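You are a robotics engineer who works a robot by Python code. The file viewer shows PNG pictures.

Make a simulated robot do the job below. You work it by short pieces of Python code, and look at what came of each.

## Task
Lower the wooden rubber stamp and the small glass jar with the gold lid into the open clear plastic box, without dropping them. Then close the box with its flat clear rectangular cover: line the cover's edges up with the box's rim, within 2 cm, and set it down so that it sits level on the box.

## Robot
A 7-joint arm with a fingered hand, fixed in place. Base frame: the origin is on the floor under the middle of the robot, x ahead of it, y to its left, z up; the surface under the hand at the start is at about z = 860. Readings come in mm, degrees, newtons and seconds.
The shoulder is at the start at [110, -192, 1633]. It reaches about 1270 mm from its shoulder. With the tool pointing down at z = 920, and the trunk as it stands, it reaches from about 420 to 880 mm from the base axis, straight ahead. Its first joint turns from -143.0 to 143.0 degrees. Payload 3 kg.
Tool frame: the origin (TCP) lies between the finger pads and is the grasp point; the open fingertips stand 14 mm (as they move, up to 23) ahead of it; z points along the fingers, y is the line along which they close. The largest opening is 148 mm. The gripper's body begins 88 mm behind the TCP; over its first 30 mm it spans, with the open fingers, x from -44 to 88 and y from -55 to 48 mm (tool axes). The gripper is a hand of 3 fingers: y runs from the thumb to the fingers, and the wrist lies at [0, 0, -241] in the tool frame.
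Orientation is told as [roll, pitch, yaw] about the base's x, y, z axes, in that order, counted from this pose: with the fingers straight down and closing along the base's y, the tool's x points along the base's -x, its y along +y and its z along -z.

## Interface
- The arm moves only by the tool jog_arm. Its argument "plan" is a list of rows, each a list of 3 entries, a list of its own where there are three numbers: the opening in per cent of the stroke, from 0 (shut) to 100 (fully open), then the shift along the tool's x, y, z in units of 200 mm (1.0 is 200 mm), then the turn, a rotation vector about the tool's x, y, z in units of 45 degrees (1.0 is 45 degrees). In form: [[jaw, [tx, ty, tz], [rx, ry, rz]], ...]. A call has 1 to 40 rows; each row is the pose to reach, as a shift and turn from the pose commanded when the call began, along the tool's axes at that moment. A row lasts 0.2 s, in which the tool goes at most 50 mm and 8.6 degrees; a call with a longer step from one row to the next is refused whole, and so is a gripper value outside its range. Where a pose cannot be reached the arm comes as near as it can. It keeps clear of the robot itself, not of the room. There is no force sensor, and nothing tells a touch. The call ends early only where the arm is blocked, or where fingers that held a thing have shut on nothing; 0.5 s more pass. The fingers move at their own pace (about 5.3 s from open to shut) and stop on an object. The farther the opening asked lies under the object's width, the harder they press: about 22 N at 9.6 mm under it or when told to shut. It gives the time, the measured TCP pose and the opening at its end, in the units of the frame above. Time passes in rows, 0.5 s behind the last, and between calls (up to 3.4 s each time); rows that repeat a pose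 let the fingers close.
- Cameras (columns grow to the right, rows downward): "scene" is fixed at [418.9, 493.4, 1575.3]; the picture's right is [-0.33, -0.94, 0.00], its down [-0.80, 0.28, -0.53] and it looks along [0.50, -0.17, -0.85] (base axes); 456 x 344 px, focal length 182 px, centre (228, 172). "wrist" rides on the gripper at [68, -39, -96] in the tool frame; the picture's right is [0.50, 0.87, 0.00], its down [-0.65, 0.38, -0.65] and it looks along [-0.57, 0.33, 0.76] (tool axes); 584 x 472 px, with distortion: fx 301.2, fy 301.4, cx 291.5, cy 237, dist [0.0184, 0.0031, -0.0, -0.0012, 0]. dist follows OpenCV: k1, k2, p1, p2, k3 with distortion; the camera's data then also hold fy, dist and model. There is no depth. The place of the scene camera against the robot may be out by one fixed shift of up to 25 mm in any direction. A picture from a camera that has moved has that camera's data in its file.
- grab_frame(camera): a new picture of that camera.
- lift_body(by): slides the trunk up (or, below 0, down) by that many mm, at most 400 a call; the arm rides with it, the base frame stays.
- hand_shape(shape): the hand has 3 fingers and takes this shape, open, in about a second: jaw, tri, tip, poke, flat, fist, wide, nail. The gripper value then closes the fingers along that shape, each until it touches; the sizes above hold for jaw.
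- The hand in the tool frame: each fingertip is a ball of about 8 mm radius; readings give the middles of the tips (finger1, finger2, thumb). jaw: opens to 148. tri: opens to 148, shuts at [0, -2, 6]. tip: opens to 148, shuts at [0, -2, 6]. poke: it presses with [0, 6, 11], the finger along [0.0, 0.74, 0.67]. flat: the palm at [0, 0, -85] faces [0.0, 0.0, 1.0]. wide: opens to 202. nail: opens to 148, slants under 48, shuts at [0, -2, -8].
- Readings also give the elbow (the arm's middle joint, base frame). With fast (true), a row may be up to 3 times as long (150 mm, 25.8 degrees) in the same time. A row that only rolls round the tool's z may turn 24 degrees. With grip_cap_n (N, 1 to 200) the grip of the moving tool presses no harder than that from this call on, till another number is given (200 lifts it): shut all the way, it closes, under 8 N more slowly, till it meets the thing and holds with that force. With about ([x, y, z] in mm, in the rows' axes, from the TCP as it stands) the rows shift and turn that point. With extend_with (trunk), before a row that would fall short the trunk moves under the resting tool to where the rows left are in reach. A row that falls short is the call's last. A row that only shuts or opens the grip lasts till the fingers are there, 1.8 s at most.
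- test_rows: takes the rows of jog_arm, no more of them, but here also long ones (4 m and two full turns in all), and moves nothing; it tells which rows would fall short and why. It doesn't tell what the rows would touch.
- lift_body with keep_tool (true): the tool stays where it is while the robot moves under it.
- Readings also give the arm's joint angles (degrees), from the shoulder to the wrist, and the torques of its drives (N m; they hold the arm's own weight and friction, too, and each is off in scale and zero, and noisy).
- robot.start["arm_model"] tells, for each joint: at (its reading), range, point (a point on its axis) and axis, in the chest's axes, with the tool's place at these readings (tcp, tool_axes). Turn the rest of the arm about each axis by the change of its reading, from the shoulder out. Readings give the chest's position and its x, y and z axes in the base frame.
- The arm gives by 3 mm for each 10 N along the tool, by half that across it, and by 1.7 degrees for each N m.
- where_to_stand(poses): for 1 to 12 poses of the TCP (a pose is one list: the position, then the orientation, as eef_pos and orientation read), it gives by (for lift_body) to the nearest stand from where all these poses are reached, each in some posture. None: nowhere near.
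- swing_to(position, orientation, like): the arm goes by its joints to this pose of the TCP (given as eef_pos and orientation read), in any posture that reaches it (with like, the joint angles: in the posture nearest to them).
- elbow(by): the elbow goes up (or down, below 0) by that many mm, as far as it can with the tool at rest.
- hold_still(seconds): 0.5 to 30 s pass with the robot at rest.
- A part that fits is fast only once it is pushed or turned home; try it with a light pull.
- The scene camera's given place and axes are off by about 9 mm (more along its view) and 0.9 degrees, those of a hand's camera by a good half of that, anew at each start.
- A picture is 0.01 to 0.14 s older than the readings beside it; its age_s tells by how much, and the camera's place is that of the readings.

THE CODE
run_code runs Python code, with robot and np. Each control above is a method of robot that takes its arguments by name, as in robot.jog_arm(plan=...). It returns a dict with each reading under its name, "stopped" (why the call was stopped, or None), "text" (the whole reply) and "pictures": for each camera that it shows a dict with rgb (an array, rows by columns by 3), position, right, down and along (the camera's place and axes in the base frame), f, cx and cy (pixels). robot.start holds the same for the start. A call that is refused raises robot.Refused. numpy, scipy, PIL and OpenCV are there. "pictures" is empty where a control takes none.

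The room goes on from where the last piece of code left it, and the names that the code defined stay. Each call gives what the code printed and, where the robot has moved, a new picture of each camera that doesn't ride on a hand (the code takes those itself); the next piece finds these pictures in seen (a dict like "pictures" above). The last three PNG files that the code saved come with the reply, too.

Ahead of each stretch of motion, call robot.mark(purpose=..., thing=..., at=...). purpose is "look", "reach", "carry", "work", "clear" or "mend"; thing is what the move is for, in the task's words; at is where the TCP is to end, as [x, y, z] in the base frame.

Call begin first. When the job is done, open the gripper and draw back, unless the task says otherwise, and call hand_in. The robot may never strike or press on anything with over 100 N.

Request:
begin()

```text
The code runs in /workdir/runs/start0.
t: 0.0
eef_pos: [900.5, 99.1, 1228.1]
orientation: [-0.1, 0.0, -0.1]
gripper_width: 147.9
shape: jaw
fingertips: [[71.6, 41.8, 6.4], [-71.4, 41.4, 6.4], [-0.1, -82.8, 5.9]]
joint angles: [-5.8, 33.4, -9.8, 0.6, 3.4, -34.0, -64.1]
joint torques: [0.44, 25.01, -1.81, 4.82, 0.08, -0.01, 0.01]
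elbow: [662.3, -13.1, 1536.4]
trunk travel left (down, up): [-751.0, 139.0]
chest position: [4.8, -0.5, 1547.0]
chest axes: [[1.0, 0.0, -0.0024], [0.0, 1.0, 0.0005], [0.0024, -0.0005, 1.0]]
at 0 s; pictures: scene
```

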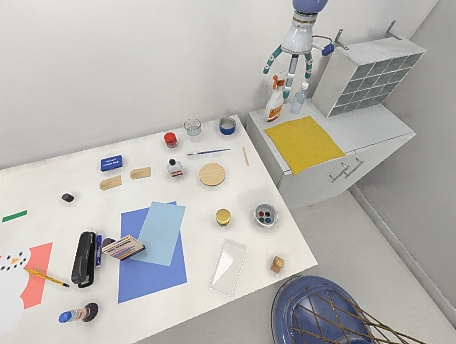

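```python
from PIL import Image
print({k:v for k,v in robot.start.items() if k not in('pictures','text')})
s=robot.grab_frame(camera='scene'); w=robot.grab_frame(camera='wrist')
print(s['text']); print(w['text'])
S0=s['pictures']['scene']; W0=w['pictures']['wrist']
print({k:v for k,v in S0.items() if k!='rgb'}); print({k:v for k,v in W0.items() if k!='rgb'})
Image.fromarray(S0['rgb']).resize((456*3,344*3),Image.LANCZOS).save('s.png')
Image.fromarray(W0['rgb']).resize((584*2,472*2),Image.LANCZOS).save('w.png')
Image.fromarray(S0['rgb']).crop((190,170,320,310)).resize((130*8,140*8),Image.BICUBIC).save('s2.png')
```

```text
{'stopped': None, 't': 0.0, 'eef_pos': [900.5, 99.1, 1228.1], 'orientation': [-0.1, 0.0, -0.1], 'gripper_width': 147.9, 'shape': 'jaw', 'fingertips': [[71.6, 41.8, 6.4], [-71.4, 41.4, 6.4], [-0.1, -82.8, 5.9]], 'joint angles': [-5.8, 33.4, -9.8, 0.6, 3.4, -34.0, -64.1], 'joint torques': [0.44, 25.01, -1.81, 4.82, 0.08, -0.01, 0.01], 'elbow': [662.3, -13.1, 1536.4], 'trunk travel left (down, up)': [-751.0, 139.0], 'chest position': [4.8, -0.5, 1547.0], 'chest axes': [[1.0, 0.0, -0.0024], [0.0, 1.0, 0.0005], [0.0024, -0.0005, 1.0]], 'arm_model': {'at': [-5.84, 33.39, -9.82, 0.59, 3.42, -33.96, -64.11], 'range': [[-141.0, 141.0], [-24.0, 37.0], [-36.0, 36.0], [-17.0, 37.0], [-164.0, 164.0], [-39.0, 39.0], [-172.0, 172.0]], 'point': [[106.0, -191.1, 85.4], [222.8, -179.4, -97.1], [375.9, -150.0, -68.8], [657.5, -13.7, -10.4], [727.4, 20.3, 6.2], [893.6, 100.8, -75.2], [893.8, 100.7, -135.2]], 'axis': [[0.0024, -0.0005, -1.0], [0.3051, -2.9844, 0.0024], [0.3563, 0.0349, -1.9677], [1.699, -3.613, 0.2436], [0.8795, 0.4277, 0.2087], [1.3104, -2.6987, 0.0078], [0.0035, -0.0012, -1.0]], 'slides': [False, False, False, False, False, False, False], 'tcp': [894.5, 100.5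, -315.9], 'tool_axes': [[-1.0, -0.0001, -0.0035], [-0.0001, 1.0, -0.0012], [0.0035, -0.0012, -1.0]]}}
taken
taken
{'position': array([ 418.9,  493.4, 1575.3]), 'right': array([-0.3273, -0.9449,  0.    ]), 'down': array([-0.8007,  0.2773, -0.531 ]), 'along': array([ 0.5018, -0.1738, -0.8474]), 'f': 181.8, 'cx': 228.0, 'cy': 172.0, 'age_s': 0.067}
{'position': array([ 831.9,   59.9, 1323.4]), 'right': array([-5.002e-01,  8.659e-01,  5.000e-04]), 'down': array([0.6561, 0.3788, 0.6527]), 'along': array([ 0.5651,  0.3268, -0.7575]), 'f': 301.2, 'cx': 291.5, 'cy': 237.0, 'fy': 301.4, 'dist': array([ 0.0184,  0.0031, -0.    , -0.0012,  0.    ]), 'model': 'radial', 'age_s': 0.026}
at 0 s; pictures: s.png, w.png, s2.png
```

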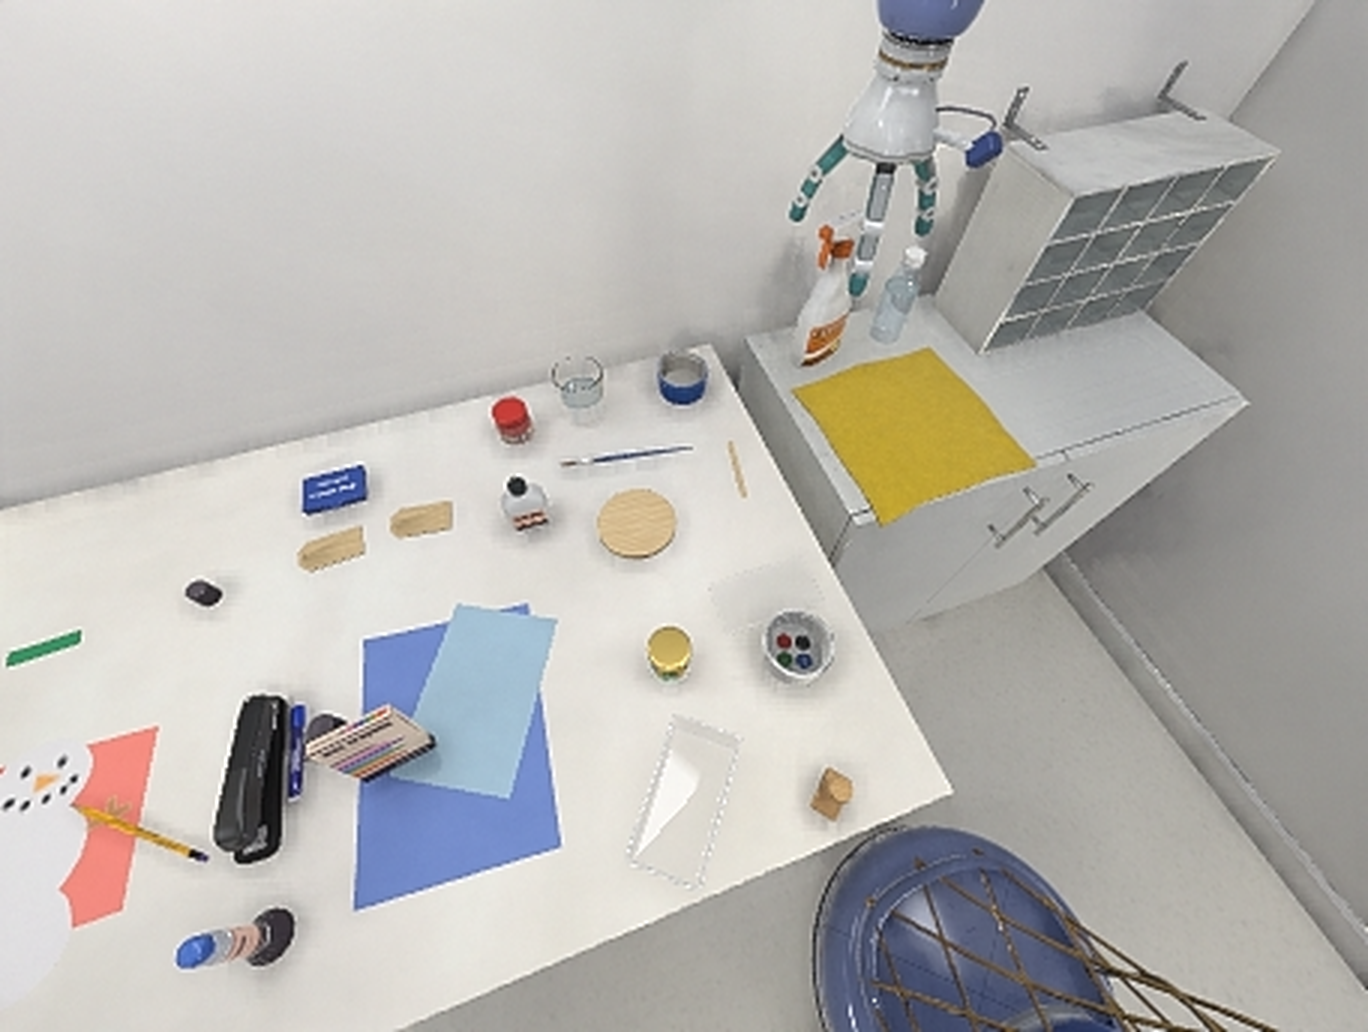

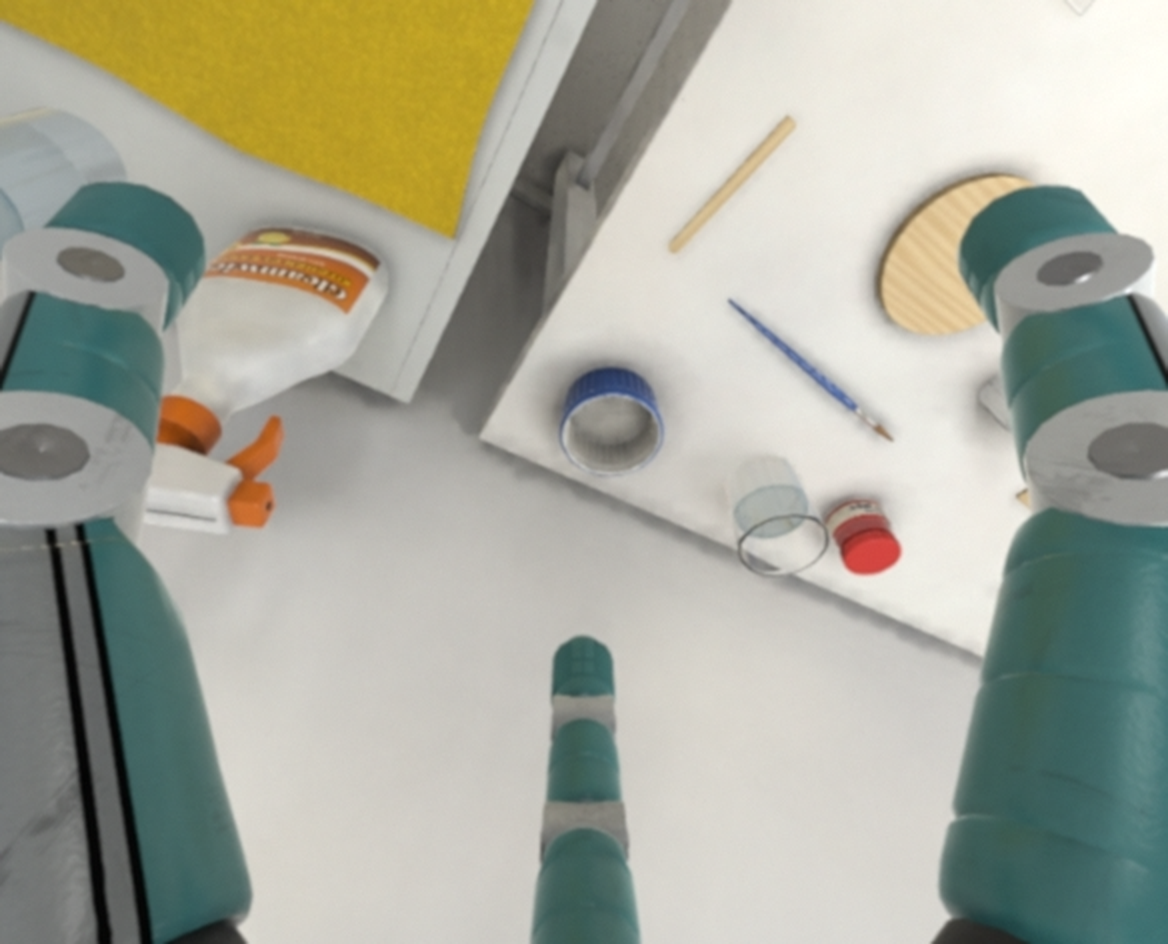

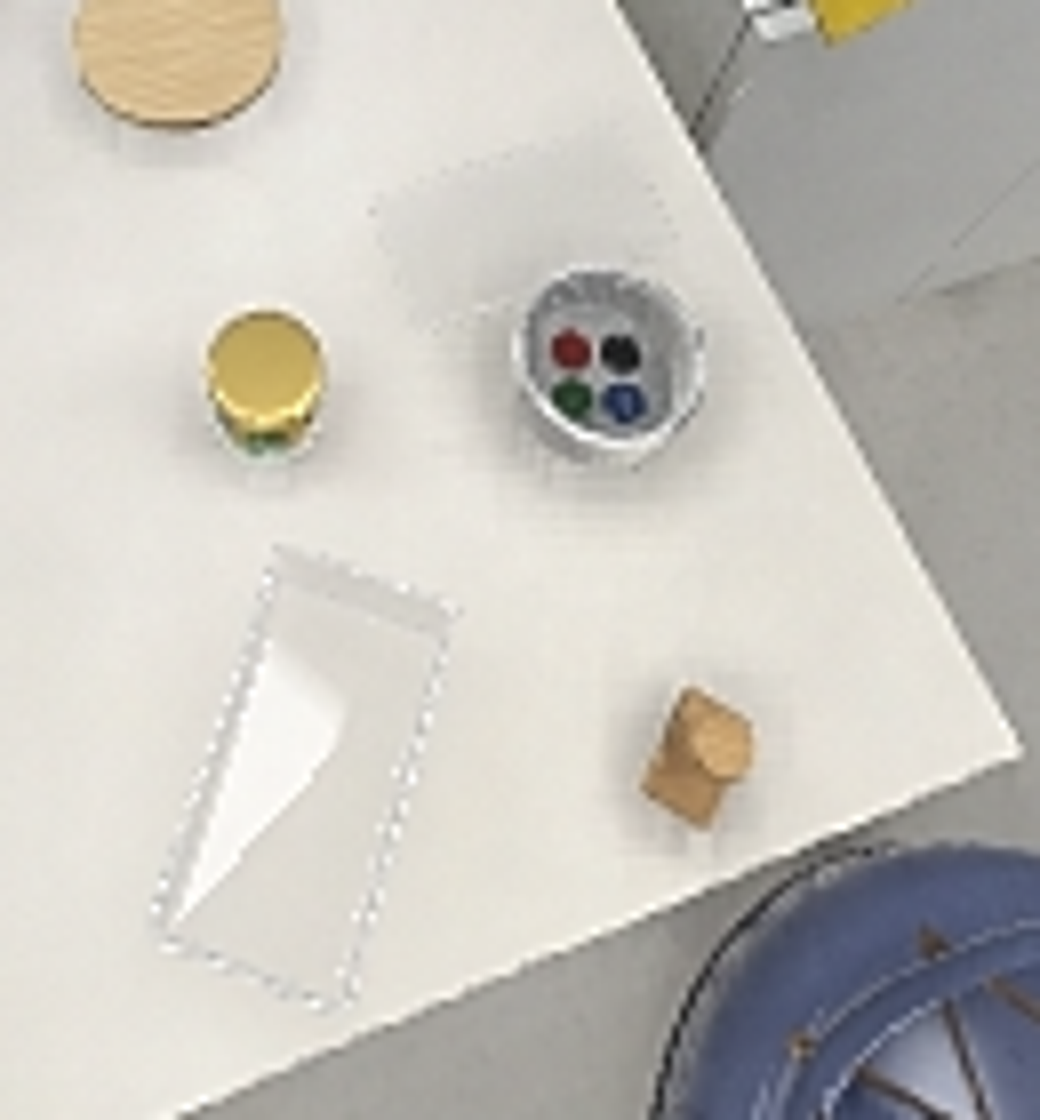

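```python
import cv2
def avg(cam,n=8):
    fs=[robot.grab_frame(camera=cam)['pictures'][cam] for _ in range(n)]
    P=dict(fs[-1]); P['rgb']=np.mean([f['rgb'].astype(float) for f in fs],0); return P
def ray(P,u,v):
    fy=P.get('fy',P['f'])
    if 'dist' in P:
        K=np.array([[P['f'],0,P['cx']],[0,fy,P['cy']],[0,0,1.]])
        x,y=cv2.undistortPoints(np.array([[[u,v]]],float),K,np.array(P['dist'],float))[0,0]
    else: x,y=(u-P['cx'])/P['f'],(v-P['cy'])/fy
    return np.array(P['along'])+x*np.array(P['right'])+y*np.array(P['down'])
def onz(P,u,v,z):
    d=ray(P,u,v); o=np.array(P['position']); return o+d*(z-o[2])/d[2]
def proj(P,X):
    X=np.atleast_2d(X)-np.array(P['position'])
    c=np.stack([X@P['right'],X@P['down'],X@P['along']],1)
    fy=P.get('fy',P['f'])
    K=np.array([[P['f'],0,P['cx']],[0,fy,P['cy']],[0,0,1.]])
    return cv2.projectPoints(c,np.zeros(3),np.zeros(3),K,np.array(P.get('dist',np.zeros(5)),float))[0][:,0]
def crop(P,box,k,name,lo=0,hi=255):
    a=np.clip((P['rgb'].astype(float)-lo)/(hi-lo)*255,0,255).astype(np.uint8)
    im=Image.fromarray(a).crop(box); im=im.resize((im.width*k,im.height*k),Image.BICUBIC); im.save(name); return im
SA=avg('scene',16)
crop(SA,(200,170,310,250),10,'a.png',180,245)
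crop(SA,(195,225,305,305),10,'b.png',150,255)
for n,(u,v),z in [('jar',(223.2,216),910),('stamp',(277,265),880),('bowl',(266,215),900),('box',(228,267),900),('tablecorner',(317.5,264),860),('farcorner',(237,115),860),('c1',(236.5,196),860),('c2',(266,186),860)]:
    print(n,onz(SA,u,v,z).round())
print(onz(W0,241,218,860), onz(W0,540,7,860))
```

```text
jar [635. 438. 910.]
stamp [421. 315. 880.]
bowl [588. 281. 900.]
box [469. 476. 900.]
tablecorner [378. 174. 860.]
farcorner [1193.  170.  860.]
c1 [716. 352. 860.]
c2 [718. 212. 860.]
[1184.39742867  151.53857118  860.        ] [710.03977889 336.89434661 860.        ]
at 0 s; pictures: a.png, b.png
```

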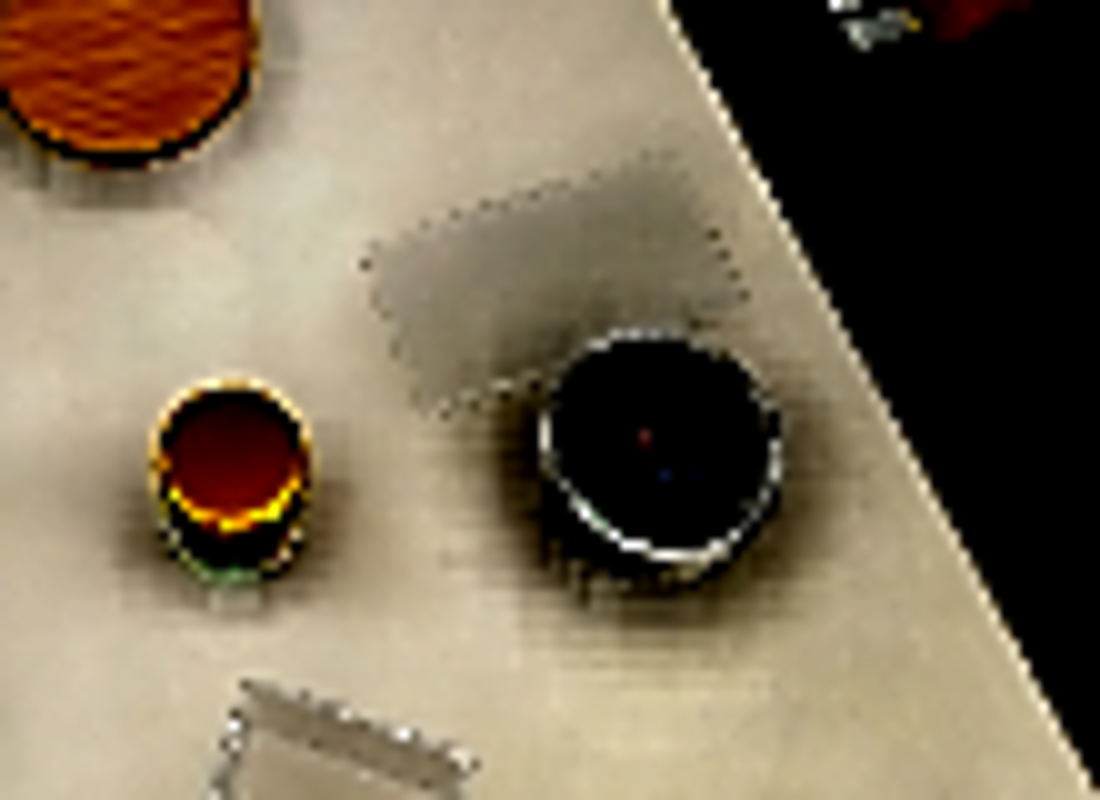

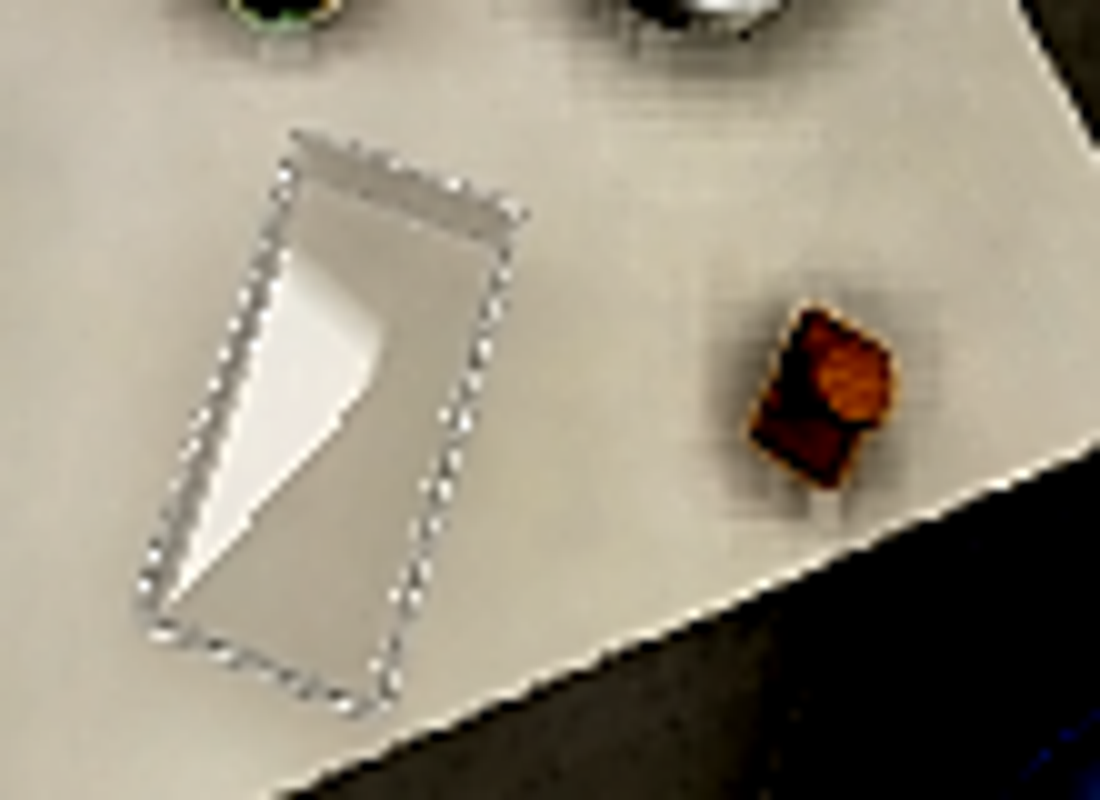

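```python
np.set_printoptions(precision=1,suppress=True,linewidth=150)
def quad(P,pts,z):
    Q=np.array([onz(P,u,v,z) for u,v in pts])
    e=np.roll(Q,-1,0)-Q
    print('z',z,'c',Q.mean(0),'len',np.linalg.norm(e,axis=1),'ang',np.degrees(np.arctan2(e[:,1],e[:,0])))
    return Q
cov=[(236.0,195.5),(266.5,184.5),(274.5,199.2),(243,211)]
print(quad(SA,cov,863))
box=[(224,237.5),(247.2,245.7),(233.2,296.3),(208.3,287)]
for z in (880,900,920,940): Q=quad(SA,box,z)
print(Q)
st=[(275.3,254.5),(283,259),(277.5,273.5),(269.3,267.5)]
print(quad(SA,st,880))
WA=avg('wrist',8)
crop(WA,(484,0,584,60),10,'a.png',150,255)
print(robot.where_to_stand(poses=[[415,305,900,0,0,0],[630,425,900,0,0,0],[465,465,900,0,0,0],[670,270,868,0,0,90]])['text'])
```

```text
z 863 c [683.  279.5 863. ] len [146.4  74.9 145.   74. ] ang [ -87.8 -178.9   91.9    2.2]
[[717.4 353.8 863. ]
 [723.1 207.5 863. ]
 [648.1 206.  863. ]
 [643.4 350.9 863. ]]
z 880 c [475.8 471.8 880. ] len [ 88.5 159.4  83.9 161.6] ang [-127.8  141.6   53.7  -36.7]
z 900 c [474.1 472.4 900. ] len [ 86.  154.8  81.5 157. ] ang [-127.8  141.6   53.7  -36.7]
z 920 c [472.5 473.1 920. ] len [ 83.4 150.2  79.  152.3] ang [-127.8  141.6   53.7  -36.7]
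z 940 c [470.8 473.7 940. ] len [ 80.9 145.6  76.6 147.7] ang [-127.8  141.6   53.7  -36.7]
[[553.8 460.9 940. ]
 [504.2 397.  940. ]
 [390.  487.5 940. ]
 [435.4 549.2 940. ]]
z 880 c [426.3 315.4 880. ] len [28.6 50.8 30.9 48.2] ang [-139.2  130.9   35.7  -51.7]
[[452.9 305.7 880. ]
 [431.3 287.  880. ]
 [398.  325.5 880. ]
 [423.1 343.5 880. ]]
by: -100.0
at 0 s; pictures: scene, a.png
```

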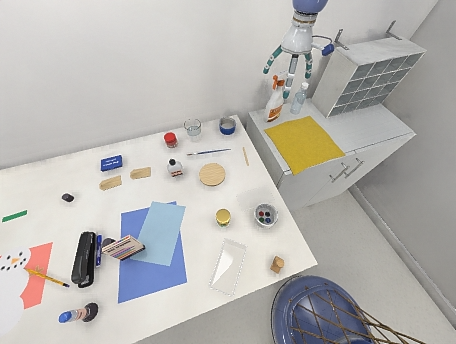

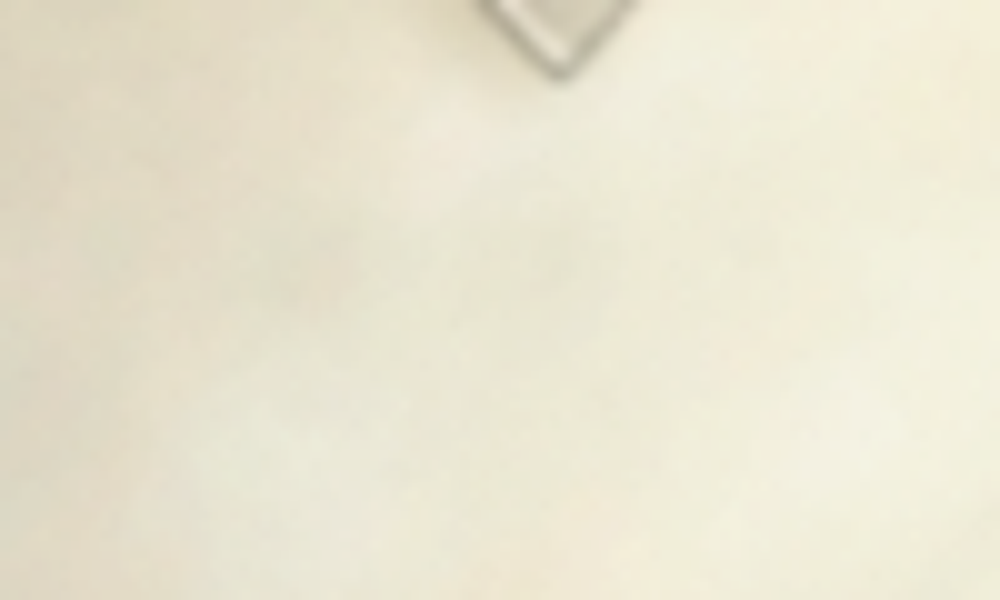

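```python
from scipy.spatial.transform import Rotation as Ro, Slerp
R0=np.diag([-1.,1,-1])
def Rof(o): return Ro.from_euler('xyz',o,degrees=True).as_matrix()@R0
ST={'p':np.array(robot.start['eef_pos']),'R':Rof(robot.start['orientation']),'j':100.,'last':robot.start}
def mkrows(wps,step=40,rstep=7.5):
    # wps: (pos, orientation, jaw[, step])
    p0,Rr=ST['p'],ST['R']; rows=[]; p,R,j=p0,Rr,ST['j']
    for w in wps:
        q=np.array(w[0],float); Q=Rof(w[1]); jj=w[2]; s=w[3] if len(w)>3 else step
        rv=Ro.from_matrix(R.T@Q).as_rotvec()
        n=max(1,int(np.ceil(np.linalg.norm(q-p)/s)),int(np.ceil(np.degrees(np.linalg.norm(rv))/rstep)))
        for i in range(1,n+1):
            t=i/n; pi=p+(q-p)*t; Ri=R@Ro.from_rotvec(rv*t).as_matrix()
            rows.append([float(j+(jj-j)*t),(Rr.T@(pi-p0)/200).tolist(),(np.degrees(Ro.from_matrix(Rr.T@Ri).as_rotvec())/45).tolist()])
        p,R,j=q,Q,jj
    return rows,(p,R,j)
def go(wps,step=40,rstep=7.5,**kw):
    rows,(p,R,j)=mkrows(wps,step,rstep)
    r=robot.jog_arm(plan=rows,**kw)
    ST.update(p=p,R=R,j=j,last=r)
    if r['stopped'] or np.linalg.norm(np.array(r['eef_pos'])-p)>6:
        print('!!! off target',p); ST.update(p=np.array(r['eef_pos']),R=Rof(r['orientation']))
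    print(r['text']); return r
def test(wps,step=40):
    rows,_=mkrows(wps,step); print(robot.test_rows(plan=rows)['text'])
test([([420,300,1080],[0,0,0],60),([420,300,910],[0,0,0],60)])
for y in (-60,-30,0,30,60,90):
    print(y,robot.where_to_stand(poses=[[415,305,900,0,0,y],[415,305,1080,0,0,y],[630,425,900,0,0,y],[630,425,1050,0,0,y],[440,485,900,0,0,y],[440,485,1050,0,0,y],[680,270,868,0,0,y]])['text'])
crop(SA,(250,0,350,110),9,'a.png')
```

```text
would fall short: row 5, 6, 7, 8, 9, 10, 11, 12, 13, 14, 15, 16, 17, 18, 19 (row 5: joint 3, 6 at its end (1 is at the shoulder); short by 24.0 mm and 0.0 degrees; another posture of the arm reaches the last pose; with extend_with the robot looks for a place from which the rows are in reach)
fingertips at the last pose, as now bent (base frame): [[346.0, 341.0, 905.0], [488.0, 341.0, 905.0], [418.0, 218.0, 904.0]]
-60 by: None
-30 by: None
0 by: None
30 by: None
60 by: None
90 by: None
at 0 s; pictures: scene, a.png
```

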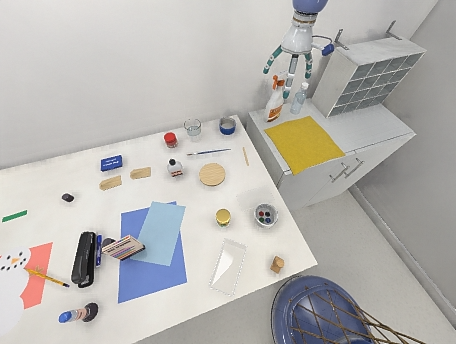

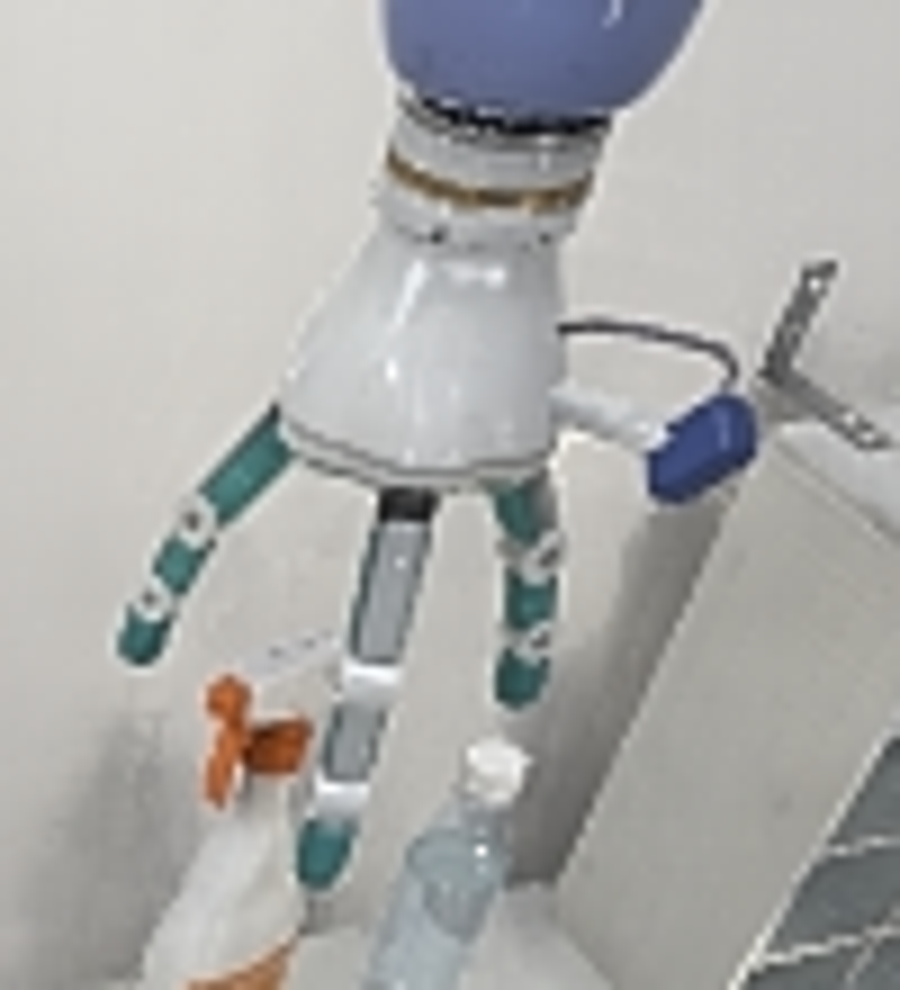

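```python
from scipy.optimize import least_squares
AM=robot.start['arm_model']; q0=np.array(AM['at']); RG=np.array(AM['range'])
CP=np.array(robot.start['chest position']); CA=np.array(robot.start['chest axes']).T
def fk(q,lift=0,pts=False):
    R=np.eye(3); t=np.zeros(3); J=[]
    for i in range(7):
        a=np.array(AM['axis'][i]); p=np.array(AM['point'][i]); J.append(R@p+t)
        Ri=Ro.from_rotvec(a*np.radians(q[i]-q0[i])).as_matrix()
        t=t+R@(p-Ri@p); R=R@Ri
    P=CA@(R@np.array(AM['tcp'])+t)+CP+[0,0,lift]; RR=CA@R@np.array(AM['tool_axes']).T
    if pts: return np.array([CA@j+CP+[0,0,lift] for j in J])
    return P,RR
def ik(p,o,lift,qs,w=0.02):
    Rt=Rof(o)
    def f(q):
        P,R=fk(q,lift); return np.r_[P-p,np.degrees(Ro.from_matrix(R@Rt.T).as_rotvec())*5,w*(q-qs)]
    r=least_squares(f,np.clip(qs,RG[:,0]+.01,RG[:,1]-.01),bounds=(RG[:,0],RG[:,1]),max_nfev=60); return r.x,np.linalg.norm(r.fun[:6])
for P_ in ([415,305,900],[415,305,1000],[415,305,1080],[630,425,900],[630,425,1020],[440,485,900],[440,485,1020],[680,270,868],[680,270,1000]):
    print(P_,robot.where_to_stand(poses=[P_+[0,0,0]])['text'])
rng=np.random.default_rng(0)
for lift in (130,0,-100,-200,-350):
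  for P_ in ([415,305,900],[415,305,1020],[440,485,900],[630,425,900],[680,270,868]):
    sols=[]
    for k in range(8):
        q,e=ik(np.array(P_),[0,0,0],lift,rng.uniform(RG[:,0],RG[:,1])*np.array([.4,1,1,1,1,1,.5]))
        if e<2: sols.append(q)
    sols.sort(key=lambda q:-np.min(np.minimum(q-RG[:,0],RG[:,1]-q)))
    print(lift,P_,len(sols),*sols[:2])
```

```text
[415, 305, 900] by: 0.0
[415, 305, 1000] by: 0.0
[415, 305, 1080] by: 100.0
[630, 425, 900] by: -400.0
[630, 425, 1020] by: -200.0
[440, 485, 900] by: -200.0
[440, 485, 1020] by: -100.0
[680, 270, 868] by: -200.0
[680, 270, 1000] by: -100.0
130 [415, 305, 900] 7 [ -96.6   17.4   16.5  -11.7 -116.1    7.3   97.3] [ -9.2   5.4 -31.3  11.  -59.3 -27.6 -40.8]
130 [415, 305, 1020] 7 [ -6.3   2.2 -27.5   9.6 118.7  22.7 139.9] [  6.7  -0.4 -30.3   6.4 102.5  21.1 145. ]
130 [440, 485, 900] 0
130 [630, 425, 900] 0
130 [680, 270, 868] 0
0 [415, 305, 900] 4 [  4.1  -0.2 -30.5   7.6 105.   21.6 142.4] [  7.5  -0.9 -31.    6.6 100.8  21.3 144.1]
0 [415, 305, 1020] 4 [ 41.3 -22.  -36.   10.   31.9  15.6 135.2] [ -69.    11.4    9.2   18.3 -164.    36.1  153.5]
0 [440, 485, 900] 6 [-40.8  23.9 -16.3  -0.  -10.1 -24.8 -15.3] [-46.6  24.9 -12.2  -1.7  -6.6 -23.1 -17.5]
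0 [630, 425, 900] 0
0 [680, 270, 868] 8 [ -9.2  16.7 -16.1  -2.2 153.2  16.3 143.3] [-10.   16.4 -15.7  -1.6 153.9  16.8 142.2]
-100 [415, 305, 900] 5 [-29.1   8.3 -20.9  16.7 142.4  32.4 134.5] [-112.1    2.9   33.6   10.  -111.6   26.2  156. ]
-100 [415, 305, 1020] 1 [-12.4   6.3 -36.   15.3 114.7  32.8 130.1]
-100 [440, 485, 900] 2 [-27.1  18.6 -28.3  10.9 -30.  -36.8 -22.8] [-90.5  18.4  22.7  14.   27.2 -39.  -26.2]
-100 [630, 425, 900] 4 [-34.2  27.2 -11.    0.2  -3.2 -27.7 -33.6] [-25.4  23.7 -17.6   6.3 -10.9 -33.1 -32.6]
-100 [680, 270, 868] 7 [  3.4  18.4 -24.8  -3.5 148.5  18.7 149.6] [ -76.2   21.    23.    -6.3 -154.    16.1  105.5]
-200 [415, 305, 900] 3 [-11.1   5.2 -36.   14.9 113.1  31.5 130. ] [-106.4    6.2   36.    12.7 -115.4   31.2  159.2]
-200 [415, 305, 1020] 4 [ -96.8   14.5   33.2   15.1 -131.7   39.   156.3] [-101.1   13.4   36.    13.8 -127.7   37.7  154.8]
-200 [440, 485, 900] 7 [-25.   30.9 -28.1  -1.1   2.3 -29.1  -9. ] [-100.3   21.7   25.    -0.4 -160.1   24.2  136.9]
-200 [630, 425, 900] 5 [-32.   31.3 -12.8  -2.5   1.8 -27.8 -32.7] [-18.1  26.1 -23.1   6.7  -9.  -36.1 -29.2]
-200 [680, 270, 868] 6 [ -3.8  17.2 -23.6   5.2 152.7  27.7 137.5] [ -80.6   20.9   27.5   -2.3 -155.8   22.1  108.6]
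-350 [415, 305, 900] 2 [-100.8   15.3   36.    13.5 -132.1   39.   151.8] [-100.8   15.3   36.    13.5 -132.1   39.   151.8]
-350 [415, 305, 1020] 0
-350 [440, 485, 900] 3 [-20.6  36.1 -29.6   0.8  15.9 -34.1  -8. ] [-105.5   31.9   29.6    6.1   -5.4  -39.   -46.1]
-350 [630, 425, 900] 4 [-25.7  35.6 -16.7  -1.6   9.2 -32.5 -30.8] [-40.2  36.5  -6.4  -4.7   4.2 -30.  -37.6]
-350 [680, 270, 868] 7 [ -1.2  22.1 -27.4   5.2 160.6  32.  141.4] [ -74.6   23.2   26.6    3.7 -163.7   30.7  113.8]
at 0 s; pictures: scene
```

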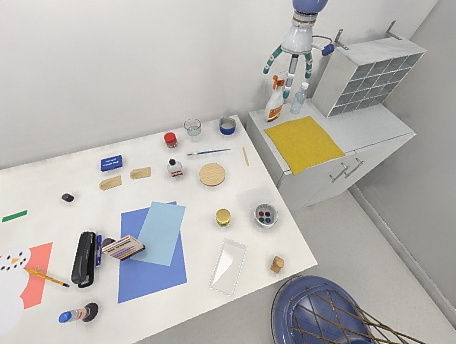

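```python
from scipy.optimize import minimize
def margin(p,o,lift):
    Rt=Rof(o); best=None
    for qs in ([-20,15,-22,5,-30,-28,-30],[5,0,-30,8,-70,-22,-40]):
        def ce(x):
            P,R=fk(x[:7],lift); return np.r_[(P-p)/10,np.degrees(Ro.from_matrix(R@Rt.T).as_rotvec())]
        r=minimize(lambda x:-x[7],np.r_[qs,0],constraints=[{'type':'eq','fun':ce},{'type':'ineq','fun':lambda x:np.r_[x[:7]-RG[:,0]-x[7],RG[:,1]-x[:7]-x[7]]}],method='SLSQP',options={'maxiter':40})
        if np.linalg.norm(ce(r.x))<.2 and (best is None or r.x[7]>best[7]): best=r.x
    return best
for P_ in ([415,305,900],[415,305,1000],[415,305,1050],[440,485,900],[440,485,1020],[490,435,900],[490,435,1020],[630,425,910],[630,425,1020],[680,270,868],[680,270,1000]):
    out=[]
    for lift in (60,0,-50,-100,-150):
        b=margin(np.array(P_),[0,0,0],lift); out.append(None if b is None else round(b[7],1))
    print(P_,out)
test([([750,170,1120],[0,0,0],80),([600,230,1060],[0,0,0],70),([420,300,1020],[0,0,0],60),([420,300,910],[0,0,0],60)])
test([([750,170,1080],[0,0,0],80),([600,230,1020],[0,0,0],70),([420,300,990],[0,0,0],60),([420,300,910],[0,0,0],60)])
```

```text
[415, 305, 900] [np.float64(7.8), np.float64(6.1), np.float64(5.0), np.float64(4.0), np.float64(1.3)]
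[415, 305, 1000] [np.float64(5.2), np.float64(4.0), np.float64(1.3), np.float64(-0.8), np.float64(-5.5)]
[415, 305, 1050] [np.float64(4.2), np.float64(1.3), np.float64(-0.8), np.float64(-5.5), np.float64(-12.1)]
[440, 485, 900] [np.float64(14.8), np.float64(13.6), np.float64(12.3), np.float64(10.6), np.float64(8.6)]
[440, 485, 1020] [np.float64(12.0), np.float64(9.7), np.float64(7.8), np.float64(6.2), np.float64(4.9)]
[490, 435, 900] [np.float64(15.2), np.float64(13.9), np.float64(11.6), np.float64(3.4), np.float64(1.3)]
[490, 435, 1020] [np.float64(11.2), np.float64(2.5), np.float64(0.6), np.float64(4.7), np.float64(3.2)]
[630, 425, 910] [None, None, np.float64(11.4), np.float64(10.1), np.float64(8.8)]
[630, 425, 1020] [np.float64(11.4), np.float64(9.9), np.float64(8.5), np.float64(7.0), np.float64(5.6)]
[680, 270, 868] [np.float64(15.8), np.float64(14.6), np.float64(13.2), np.float64(5.1), np.float64(2.6)]
[680, 270, 1000] [np.float64(12.1), np.float64(3.4), np.float64(1.3), np.float64(-0.3), np.float64(-1.2)]
would fall short: row 6, 7, 8, 9, 10, 11, 12, 13, 14, 15, 16, 17, 18 (row 6: joint 2, 3 at its end (1 is at the shoulder); short by 24.0 mm and 0.0 degrees; another posture of the arm reaches the last pose; with extend_with the robot looks for a place from which the rows are in reach)
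fingertips at the last pose, as now bent (base frame): [[346.0, 341.0, 905.0], [488.0, 341.0, 905.0], [418.0, 218.0, 904.0]]
would fall short: row 8, 9, 10, 11, 12, 13, 14, 15, 16, 17, 18 (row 8: joint 2, 3 at its end (1 is at the shoulder); short by 35.0 mm and 0.0 degrees; another posture of the arm reaches the last pose; with extend_with the robot looks for a place from which the rows are in reach)
fingertips at the last pose, as now bent (base frame): [[346.0, 341.0, 905.0], [488.0, 341.0, 905.0], [418.0, 218.0, 904.0]]
at 0 s; pictures: scene
```

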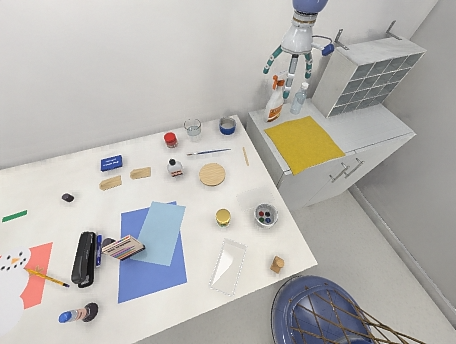

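```python
for P_,l in (([415,305,900],0),([415,305,1000],0),([415,305,1020],0),([440,485,900],0),([440,485,1020],0),([490,435,900],0),([630,425,910],-50),([630,425,1020],0),([680,270,868],0),([680,270,1000],60)):
    b=margin(np.array(P_),[0,0,0],l); print(P_,l,b); print(fk(b[:7],l,True)[1:6].round().tolist())
# self-motion manifold
for P_ in ([415,305,1000],[490,435,1020],[680,270,1000]):
  print(P_)
  for q1 in range(-70,41,10):
    res=[]
    for qs in ([q1,25,-22,-5,0,-28,-30],[q1,0,-30,12,-70,-22,-40],[q1,-15,-30,20,-110,-22,-40]):
        qs=np.array(qs,float)
        def f(x):
            P,R=fk(np.r_[q1,x],0); return np.r_[P-P_,np.degrees(Ro.from_matrix(R@R0.T).as_rotvec())*5]
        r=least_squares(f,qs[1:],max_nfev=50)
        if r.cost<1 and not any(np.allclose(r.x,x,atol=1) for x in res): res.append(r.x)
    print(q1,*res)
```

```text
[415, 305, 900] 0 [-20.5  26.7 -29.9 -10.9 -12.6 -14.   -0.7   6.1]
[[221.0, -151.0, 1449.0], [362.0, -84.0, 1423.0], [414.0, 229.0, 1400.0], [415.0, 283.0, 1341.0], [415.0, 305.0, 1141.0]]
[415, 305, 1000] 0 [-20.   32.9 -32.  -13.   11.7 -14.2 -15.    4. ]
[[221.0, -152.0, 1449.0], [363.0, -86.0, 1473.0], [395.0, 230.0, 1500.0], [409.0, 282.0, 1441.0], [415.0, 305.0, 1241.0]]
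[415, 305, 1020] 0 [-22.7  34.1 -30.1 -14.1  16.5 -13.6 -20.3   2.9]
[[219.0, -147.0, 1449.0], [356.0, -75.0, 1483.0], [391.0, 239.0, 1522.0], [409.0, 288.0, 1462.0], [415.0, 305.0, 1261.0]]
[440, 485, 900] 0 [-39.1  23.4 -17.4   0.6 -11.4 -25.4 -15.   13.6]
[[202.0, -118.0, 1449.0], [308.0, -13.0, 1396.0], [386.0, 284.0, 1313.0], [406.0, 358.0, 1294.0], [440.0, 485.0, 1141.0]]
[440, 485, 1020] 0 [-27.4  27.3 -26.3  -0.3  -6.5 -28.   -9.6   9.7]
[[215.0, -138.0, 1449.0], [347.0, -54.0, 1427.0], [402.0, 259.0, 1404.0], [415.0, 337.0, 1396.0], [440.0, 485.0, 1261.0]]
[490, 435, 900] 0 [-27.8  23.1 -21.7   0.1 -14.5 -25.1 -17.   13.9]
[[215.0, -137.0, 1449.0], [339.0, -56.0, 1394.0], [430.0, 239.0, 1317.0], [452.0, 312.0, 1296.0], [490.0, 435.0, 1141.0]]
[630, 425, 910] -50 [-39.9  25.6  -6.7   1.4  -3.  -27.6 -36.6  11.4]
[[201.0, -117.0, 1399.0], [310.0, -8.0, 1364.0], [495.0, 243.0, 1298.0], [542.0, 306.0, 1288.0], [630.0, 425.0, 1151.0]]
[630, 425, 1020] 0 [-28.5  27.1 -15.2   1.2  -4.3 -29.1 -31.2   9.9]
[[214.0, -136.0, 1449.0], [345.0, -50.0, 1426.0], [507.0, 222.0, 1390.0], [548.0, 290.0, 1386.0], [630.0, 425.0, 1261.0]]
[680, 270, 868] 0 [-12.9  22.4 -18.    0.4 -13.8 -24.4 -39.1  14.6]
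[[225.0, -166.0, 1449.0], [364.0, -120.0, 1388.0], [555.0, 116.0, 1292.0], [603.0, 175.0, 1269.0], [680.0, 270.0, 1109.0]]
[680, 270, 1000] 60 [ -5.4  24.9 -23.9  -1.1 -11.6 -25.2 -34.9  12.1]
[[227.0, -181.0, 1509.0], [378.0, -153.0, 1468.0], [562.0, 101.0, 1416.0], [606.0, 164.0, 1396.0], [680.0, 270.0, 1241.0]]
[415, 305, 1000]
-70 [ 32.4  11.7 -17.3  -6.2  -9.2 -37.8] [ 11.6  22.6  27.8  60.5 -46.    2.7]
-60 [ 32.3   2.6 -18.   -1.5  -8.2 -33.8] [ 11.7  10.6  30.2  39.6 -50.7  -6.4]
-50 [ 31.2 -18.4 -23.3 -75.1   0.7  71.9] [ 11.8 -17.   29.2 -53.2 -48.4 -66.4]
-40 [ 32.5 -15.8 -17.1   8.4  -9.5 -26. ] [ 11.  -27.4  27.  -66.9 -44.  -69.9]
-30 [ 32.8 -24.4 -15.4  11.2 -11.5 -20.9] [  9.4 -35.5  24.3 -74.7 -40.  -67.7]
-20 [ 32.9 -31.9 -13.   11.7 -14.2 -15.1] [  6.8 -41.9  20.8 -81.3 -36.5 -63. ]
-10 [ 32.4 -38.3  -9.9   8.8 -17.4  -9. ] [  3.4 -46.6  16.7 -88.8 -33.5 -56.3]
0 [ 30.  -43.3  -6.6  -0.  -21.2  -3.4] [ -0.8 -49.4  11.8 -98.1 -31.4 -47.8]
10 [ 23.2 -47.   -3.6 -20.9 -26.   -1.2] [  -5.4  -50.3    6.8 -109.2  -30.5  -39. ]
20 [  8.5 -48.9  -2.6 -63.5 -30.8  -7.2] [ -10.1  -49.1    2.3 -121.3  -30.7  -32.1]
30 [  -6.5  -47.    -4.  -108.   -33.   -16.3] [ -14.9  -46.1   -0.8 -134.5  -31.3  -29.2]
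40 [ -19.6  -41.8   -1.9 -149.   -31.1  -30.6]
[490, 435, 1020]
-70 [ 31.2   9.7  -8.3  -1.4 -20.1 -38.8] [ 16.9  12.9  21.   23.  -45.  -23.7]
-60 [ 31.5   1.8  -9.2  -0.3 -19.2 -33.4] [ 16.8   2.5  22.4   5.1 -46.7 -30. ]
-50 [ 31.5  -6.3  -9.1   1.1 -19.3 -28. ] [ 16.7  -8.7  22.1 -16.9 -46.2 -39.2]
-40 [ 31.2 -14.2  -7.9   1.9 -20.4 -22.6] [ 16.6 -18.3  20.2 -31.2 -44.  -42.6]
-30 [ 30.3 -21.5  -5.6   0.7 -22.7 -17.4] [ 16.4 -25.8  17.3 -38.2 -41.4 -40.2]
-20 [ 28.1 -28.   -1.9  -4.7 -26.5 -13.2] [ 16.9 -31.4  13.1 -38.9 -38.6 -33. ]
-10
0
10
20
30
40
[680, 270, 1000]
-70 [ 27.8  23.6  -2.2   5.  -25.6 -68.2] [ 17.3  26.6  14.   33.4 -38.8 -50.1]
-60 [ 29.6  16.9  -5.7   0.6 -22.1 -64.1] [ 16.7  20.4  17.9  30.8 -41.7 -44.6]
-50 [ 30.4   9.5  -7.8  -0.5 -20.  -58.8] [ 16.6  12.3  20.5  21.5 -44.1 -44.4]
-40 [ 30.7   1.6  -8.7  -0.1 -19.1 -53.1] [ 16.4   2.2  21.9   4.2 -45.7 -50.3]
-30 [ 30.7  -6.4  -8.6   0.5 -19.2 -47.4] [ 16.3  -8.7  21.6 -16.1 -45.1 -58.4]
-20 [ 30.3 -14.2  -7.4   0.5 -20.4 -41.8] [ 16.2 -18.   19.7 -30.  -43.1 -61.5]
-10 [ 29.3 -21.5  -5.   -1.5 -22.8 -36.5] [ 16.1 -25.3  16.7 -37.  -40.5 -59.1]
0 [ 26.8 -28.   -1.1  -8.1 -26.8 -33.1] [ 16.8 -30.9  12.3 -37.6 -37.6 -51.5]
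10
20
30
40
at 0 s; pictures: none, as the robot has not moved
```

```python
qt,e=ik(np.array([418,300,1010]),[0,0,-7.5],0,np.array([-26,33,-28,-14,12,-13,-12.]))
print(qt,e)
for t in np.linspace(0,1,9):
    P,R=fk(q0+(qt-q0)*t); print(P,R[:,2].round(2).tolist())
```

```text
[-25.1  33.5 -27.9 -14.8  14.3 -12.5 -13.4] 0.0006834357843644627
[ 898.5  100.2 1229. ] [0.0, -0.0, -1.0]
[ 852.1  168.2 1192. ] [-0.0, 0.01, -1.0]
[ 796.   225.4 1156.5] [-0.01, 0.02, -1.0]
[ 732.9  269.9 1123.2] [-0.02, 0.02, -1.0]
[ 665.9  301.1 1092.7] [-0.02, 0.02, -1.0]
[ 598.1  318.7 1065.6] [-0.03, 0.02, -1.0]
[ 532.5  323.4 1042.5] [-0.03, 0.02, -1.0]
[ 471.8  316.6 1023.8] [-0.02, 0.01, -1.0]
[ 418.  300. 1010.] [0.0, -0.0, -1.0]
at 0 s; pictures: none, as the robot has not moved
```

```python
def sync(r):
    ST.update(p=np.array(r['eef_pos']),R=Rof(r['orientation']),last=r); print(r['text'])
V={'start':WA}
def look(name,n=6,lo=0,hi=255):
    P=avg('wrist',n); V[name]=P; crop(P,(0,0,584,472),2,'w_%s.png'%name,lo,hi); return P
robot.mark(purpose='reach',thing='wooden rubber stamp',at=[418,300,1010])
r=robot.swing_to(position=[598,318,1066],orientation=[0,0,-5],like=(q0+(qt-q0)*.625).tolist()); sync(r)
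look('mid')
if not r['stopped']:
    r=robot.swing_to(position=[418,300,1010],orientation=[0,0,-7.5],like=qt.tolist()); sync(r)
    look('st_hi')
```

```text
t: 5.5
eef_pos: [599.6, 318.9, 1065.1]
orientation: [-0.4, 0.3, -5.0]
gripper_width: 147.9
shape: jaw
fingertips: [[71.6, 41.8, 6.4], [-71.4, 41.4, 6.4], [-0.1, -82.8, 5.9]]
joint angles: [2.1, 37.9, -36.8, -8.7, 25.2, -21.7, -26.4]
joint torques: [0.37, 14.64, 3.55, 4.32, 0.0, -0.17, -0.07]
elbow: [486.6, 136.8, 1502.5]
trunk travel left (down, up): [-760.0, 130.0]
chest position: [1.9, 0.2, 1557.7]
chest axes: [[1.0, 0.0, -0.0018], [0.0, 1.0, 0.0], [0.0018, 0.0, 1.0]]
t: 14.2
eef_pos: [418.7, 300.7, 1010.3]
orientation: [0.0, 0.2, -7.7]
gripper_width: 148.0
shape: jaw
fingertips: [[71.6, 41.8, 6.4], [-71.4, 41.4, 6.4], [-0.1, -82.8, 5.9]]
joint angles: [-79.5, 8.3, 34.4, 24.7, 73.0, -39.2, 6.6]
joint torques: [0.2, 15.28, 4.75, 0.38, 0.13, 0.06, -0.04]
elbow: [413.9, 41.6, 1258.7]
trunk travel left (down, up): [-760.0, 130.0]
chest position: [1.1, -0.5, 1548.7]
chest axes: [[1.0, 0.0, -0.0011], [0.0, 1.0, 0.0001], [0.0011, -0.0001, 1.0]]
at 14 s; pictures: scene, w_mid.png, w_st_hi.png
```

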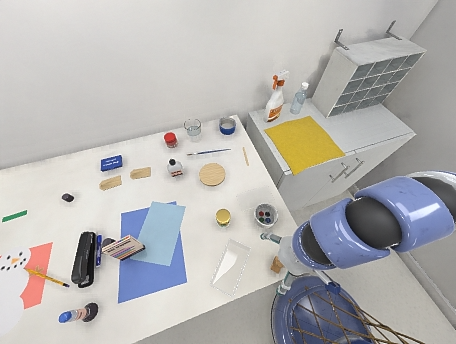

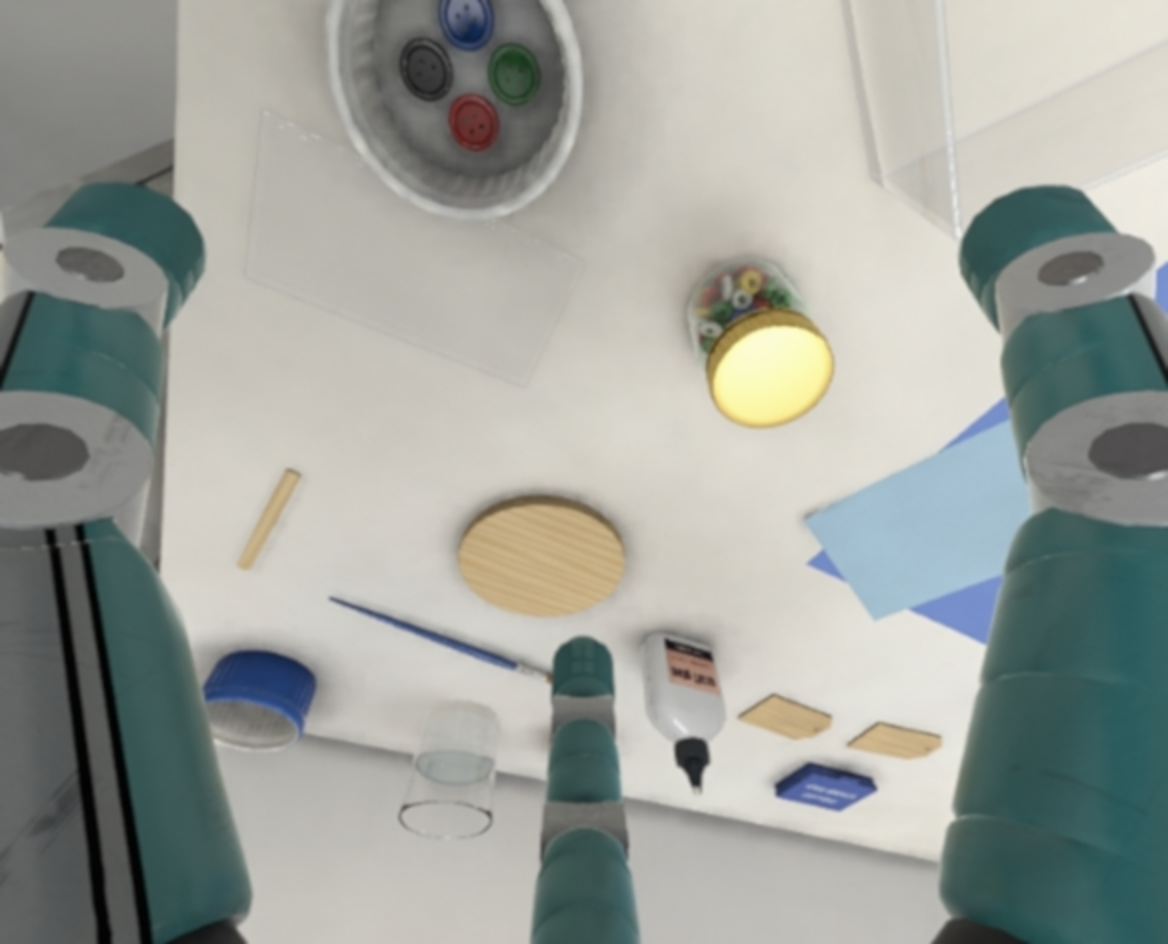

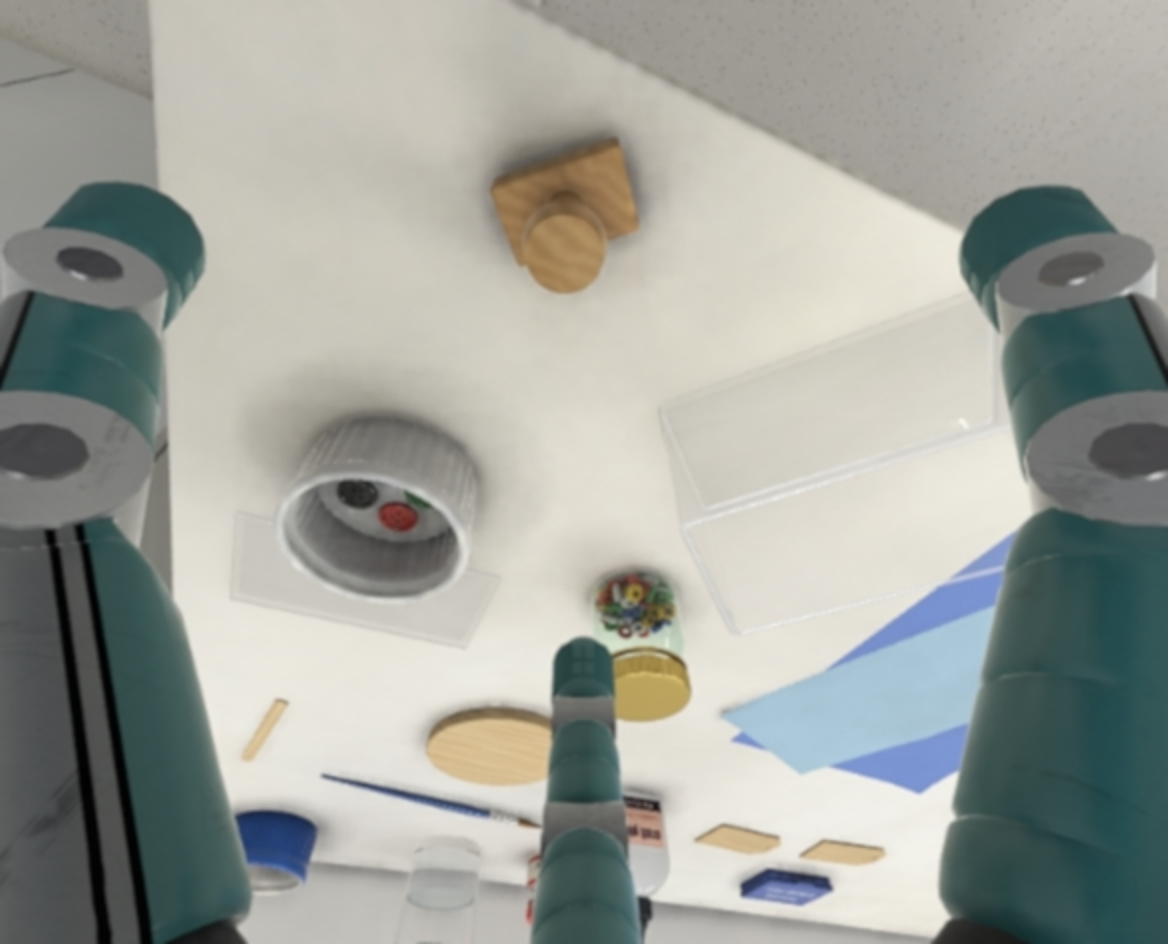

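```python
SB=avg('scene',16)
a=crop(SA,(195,180,295,305),6,'a.png',150,255); b=crop(SB,(195,180,295,305),6,'b.png',150,255)
im=Image.new('RGB',(1200,750)); im.paste(a,(0,0)); im.paste(b,(600,0)); im.save('a.png')
crop(V['st_hi'],(310,130,530,330),6,'b.png',150,235)
crop(V['mid'],(400,0,584,140),6,'c.png',150,235)
```

```text
at 14 s; pictures: a.png, b.png, c.png
```

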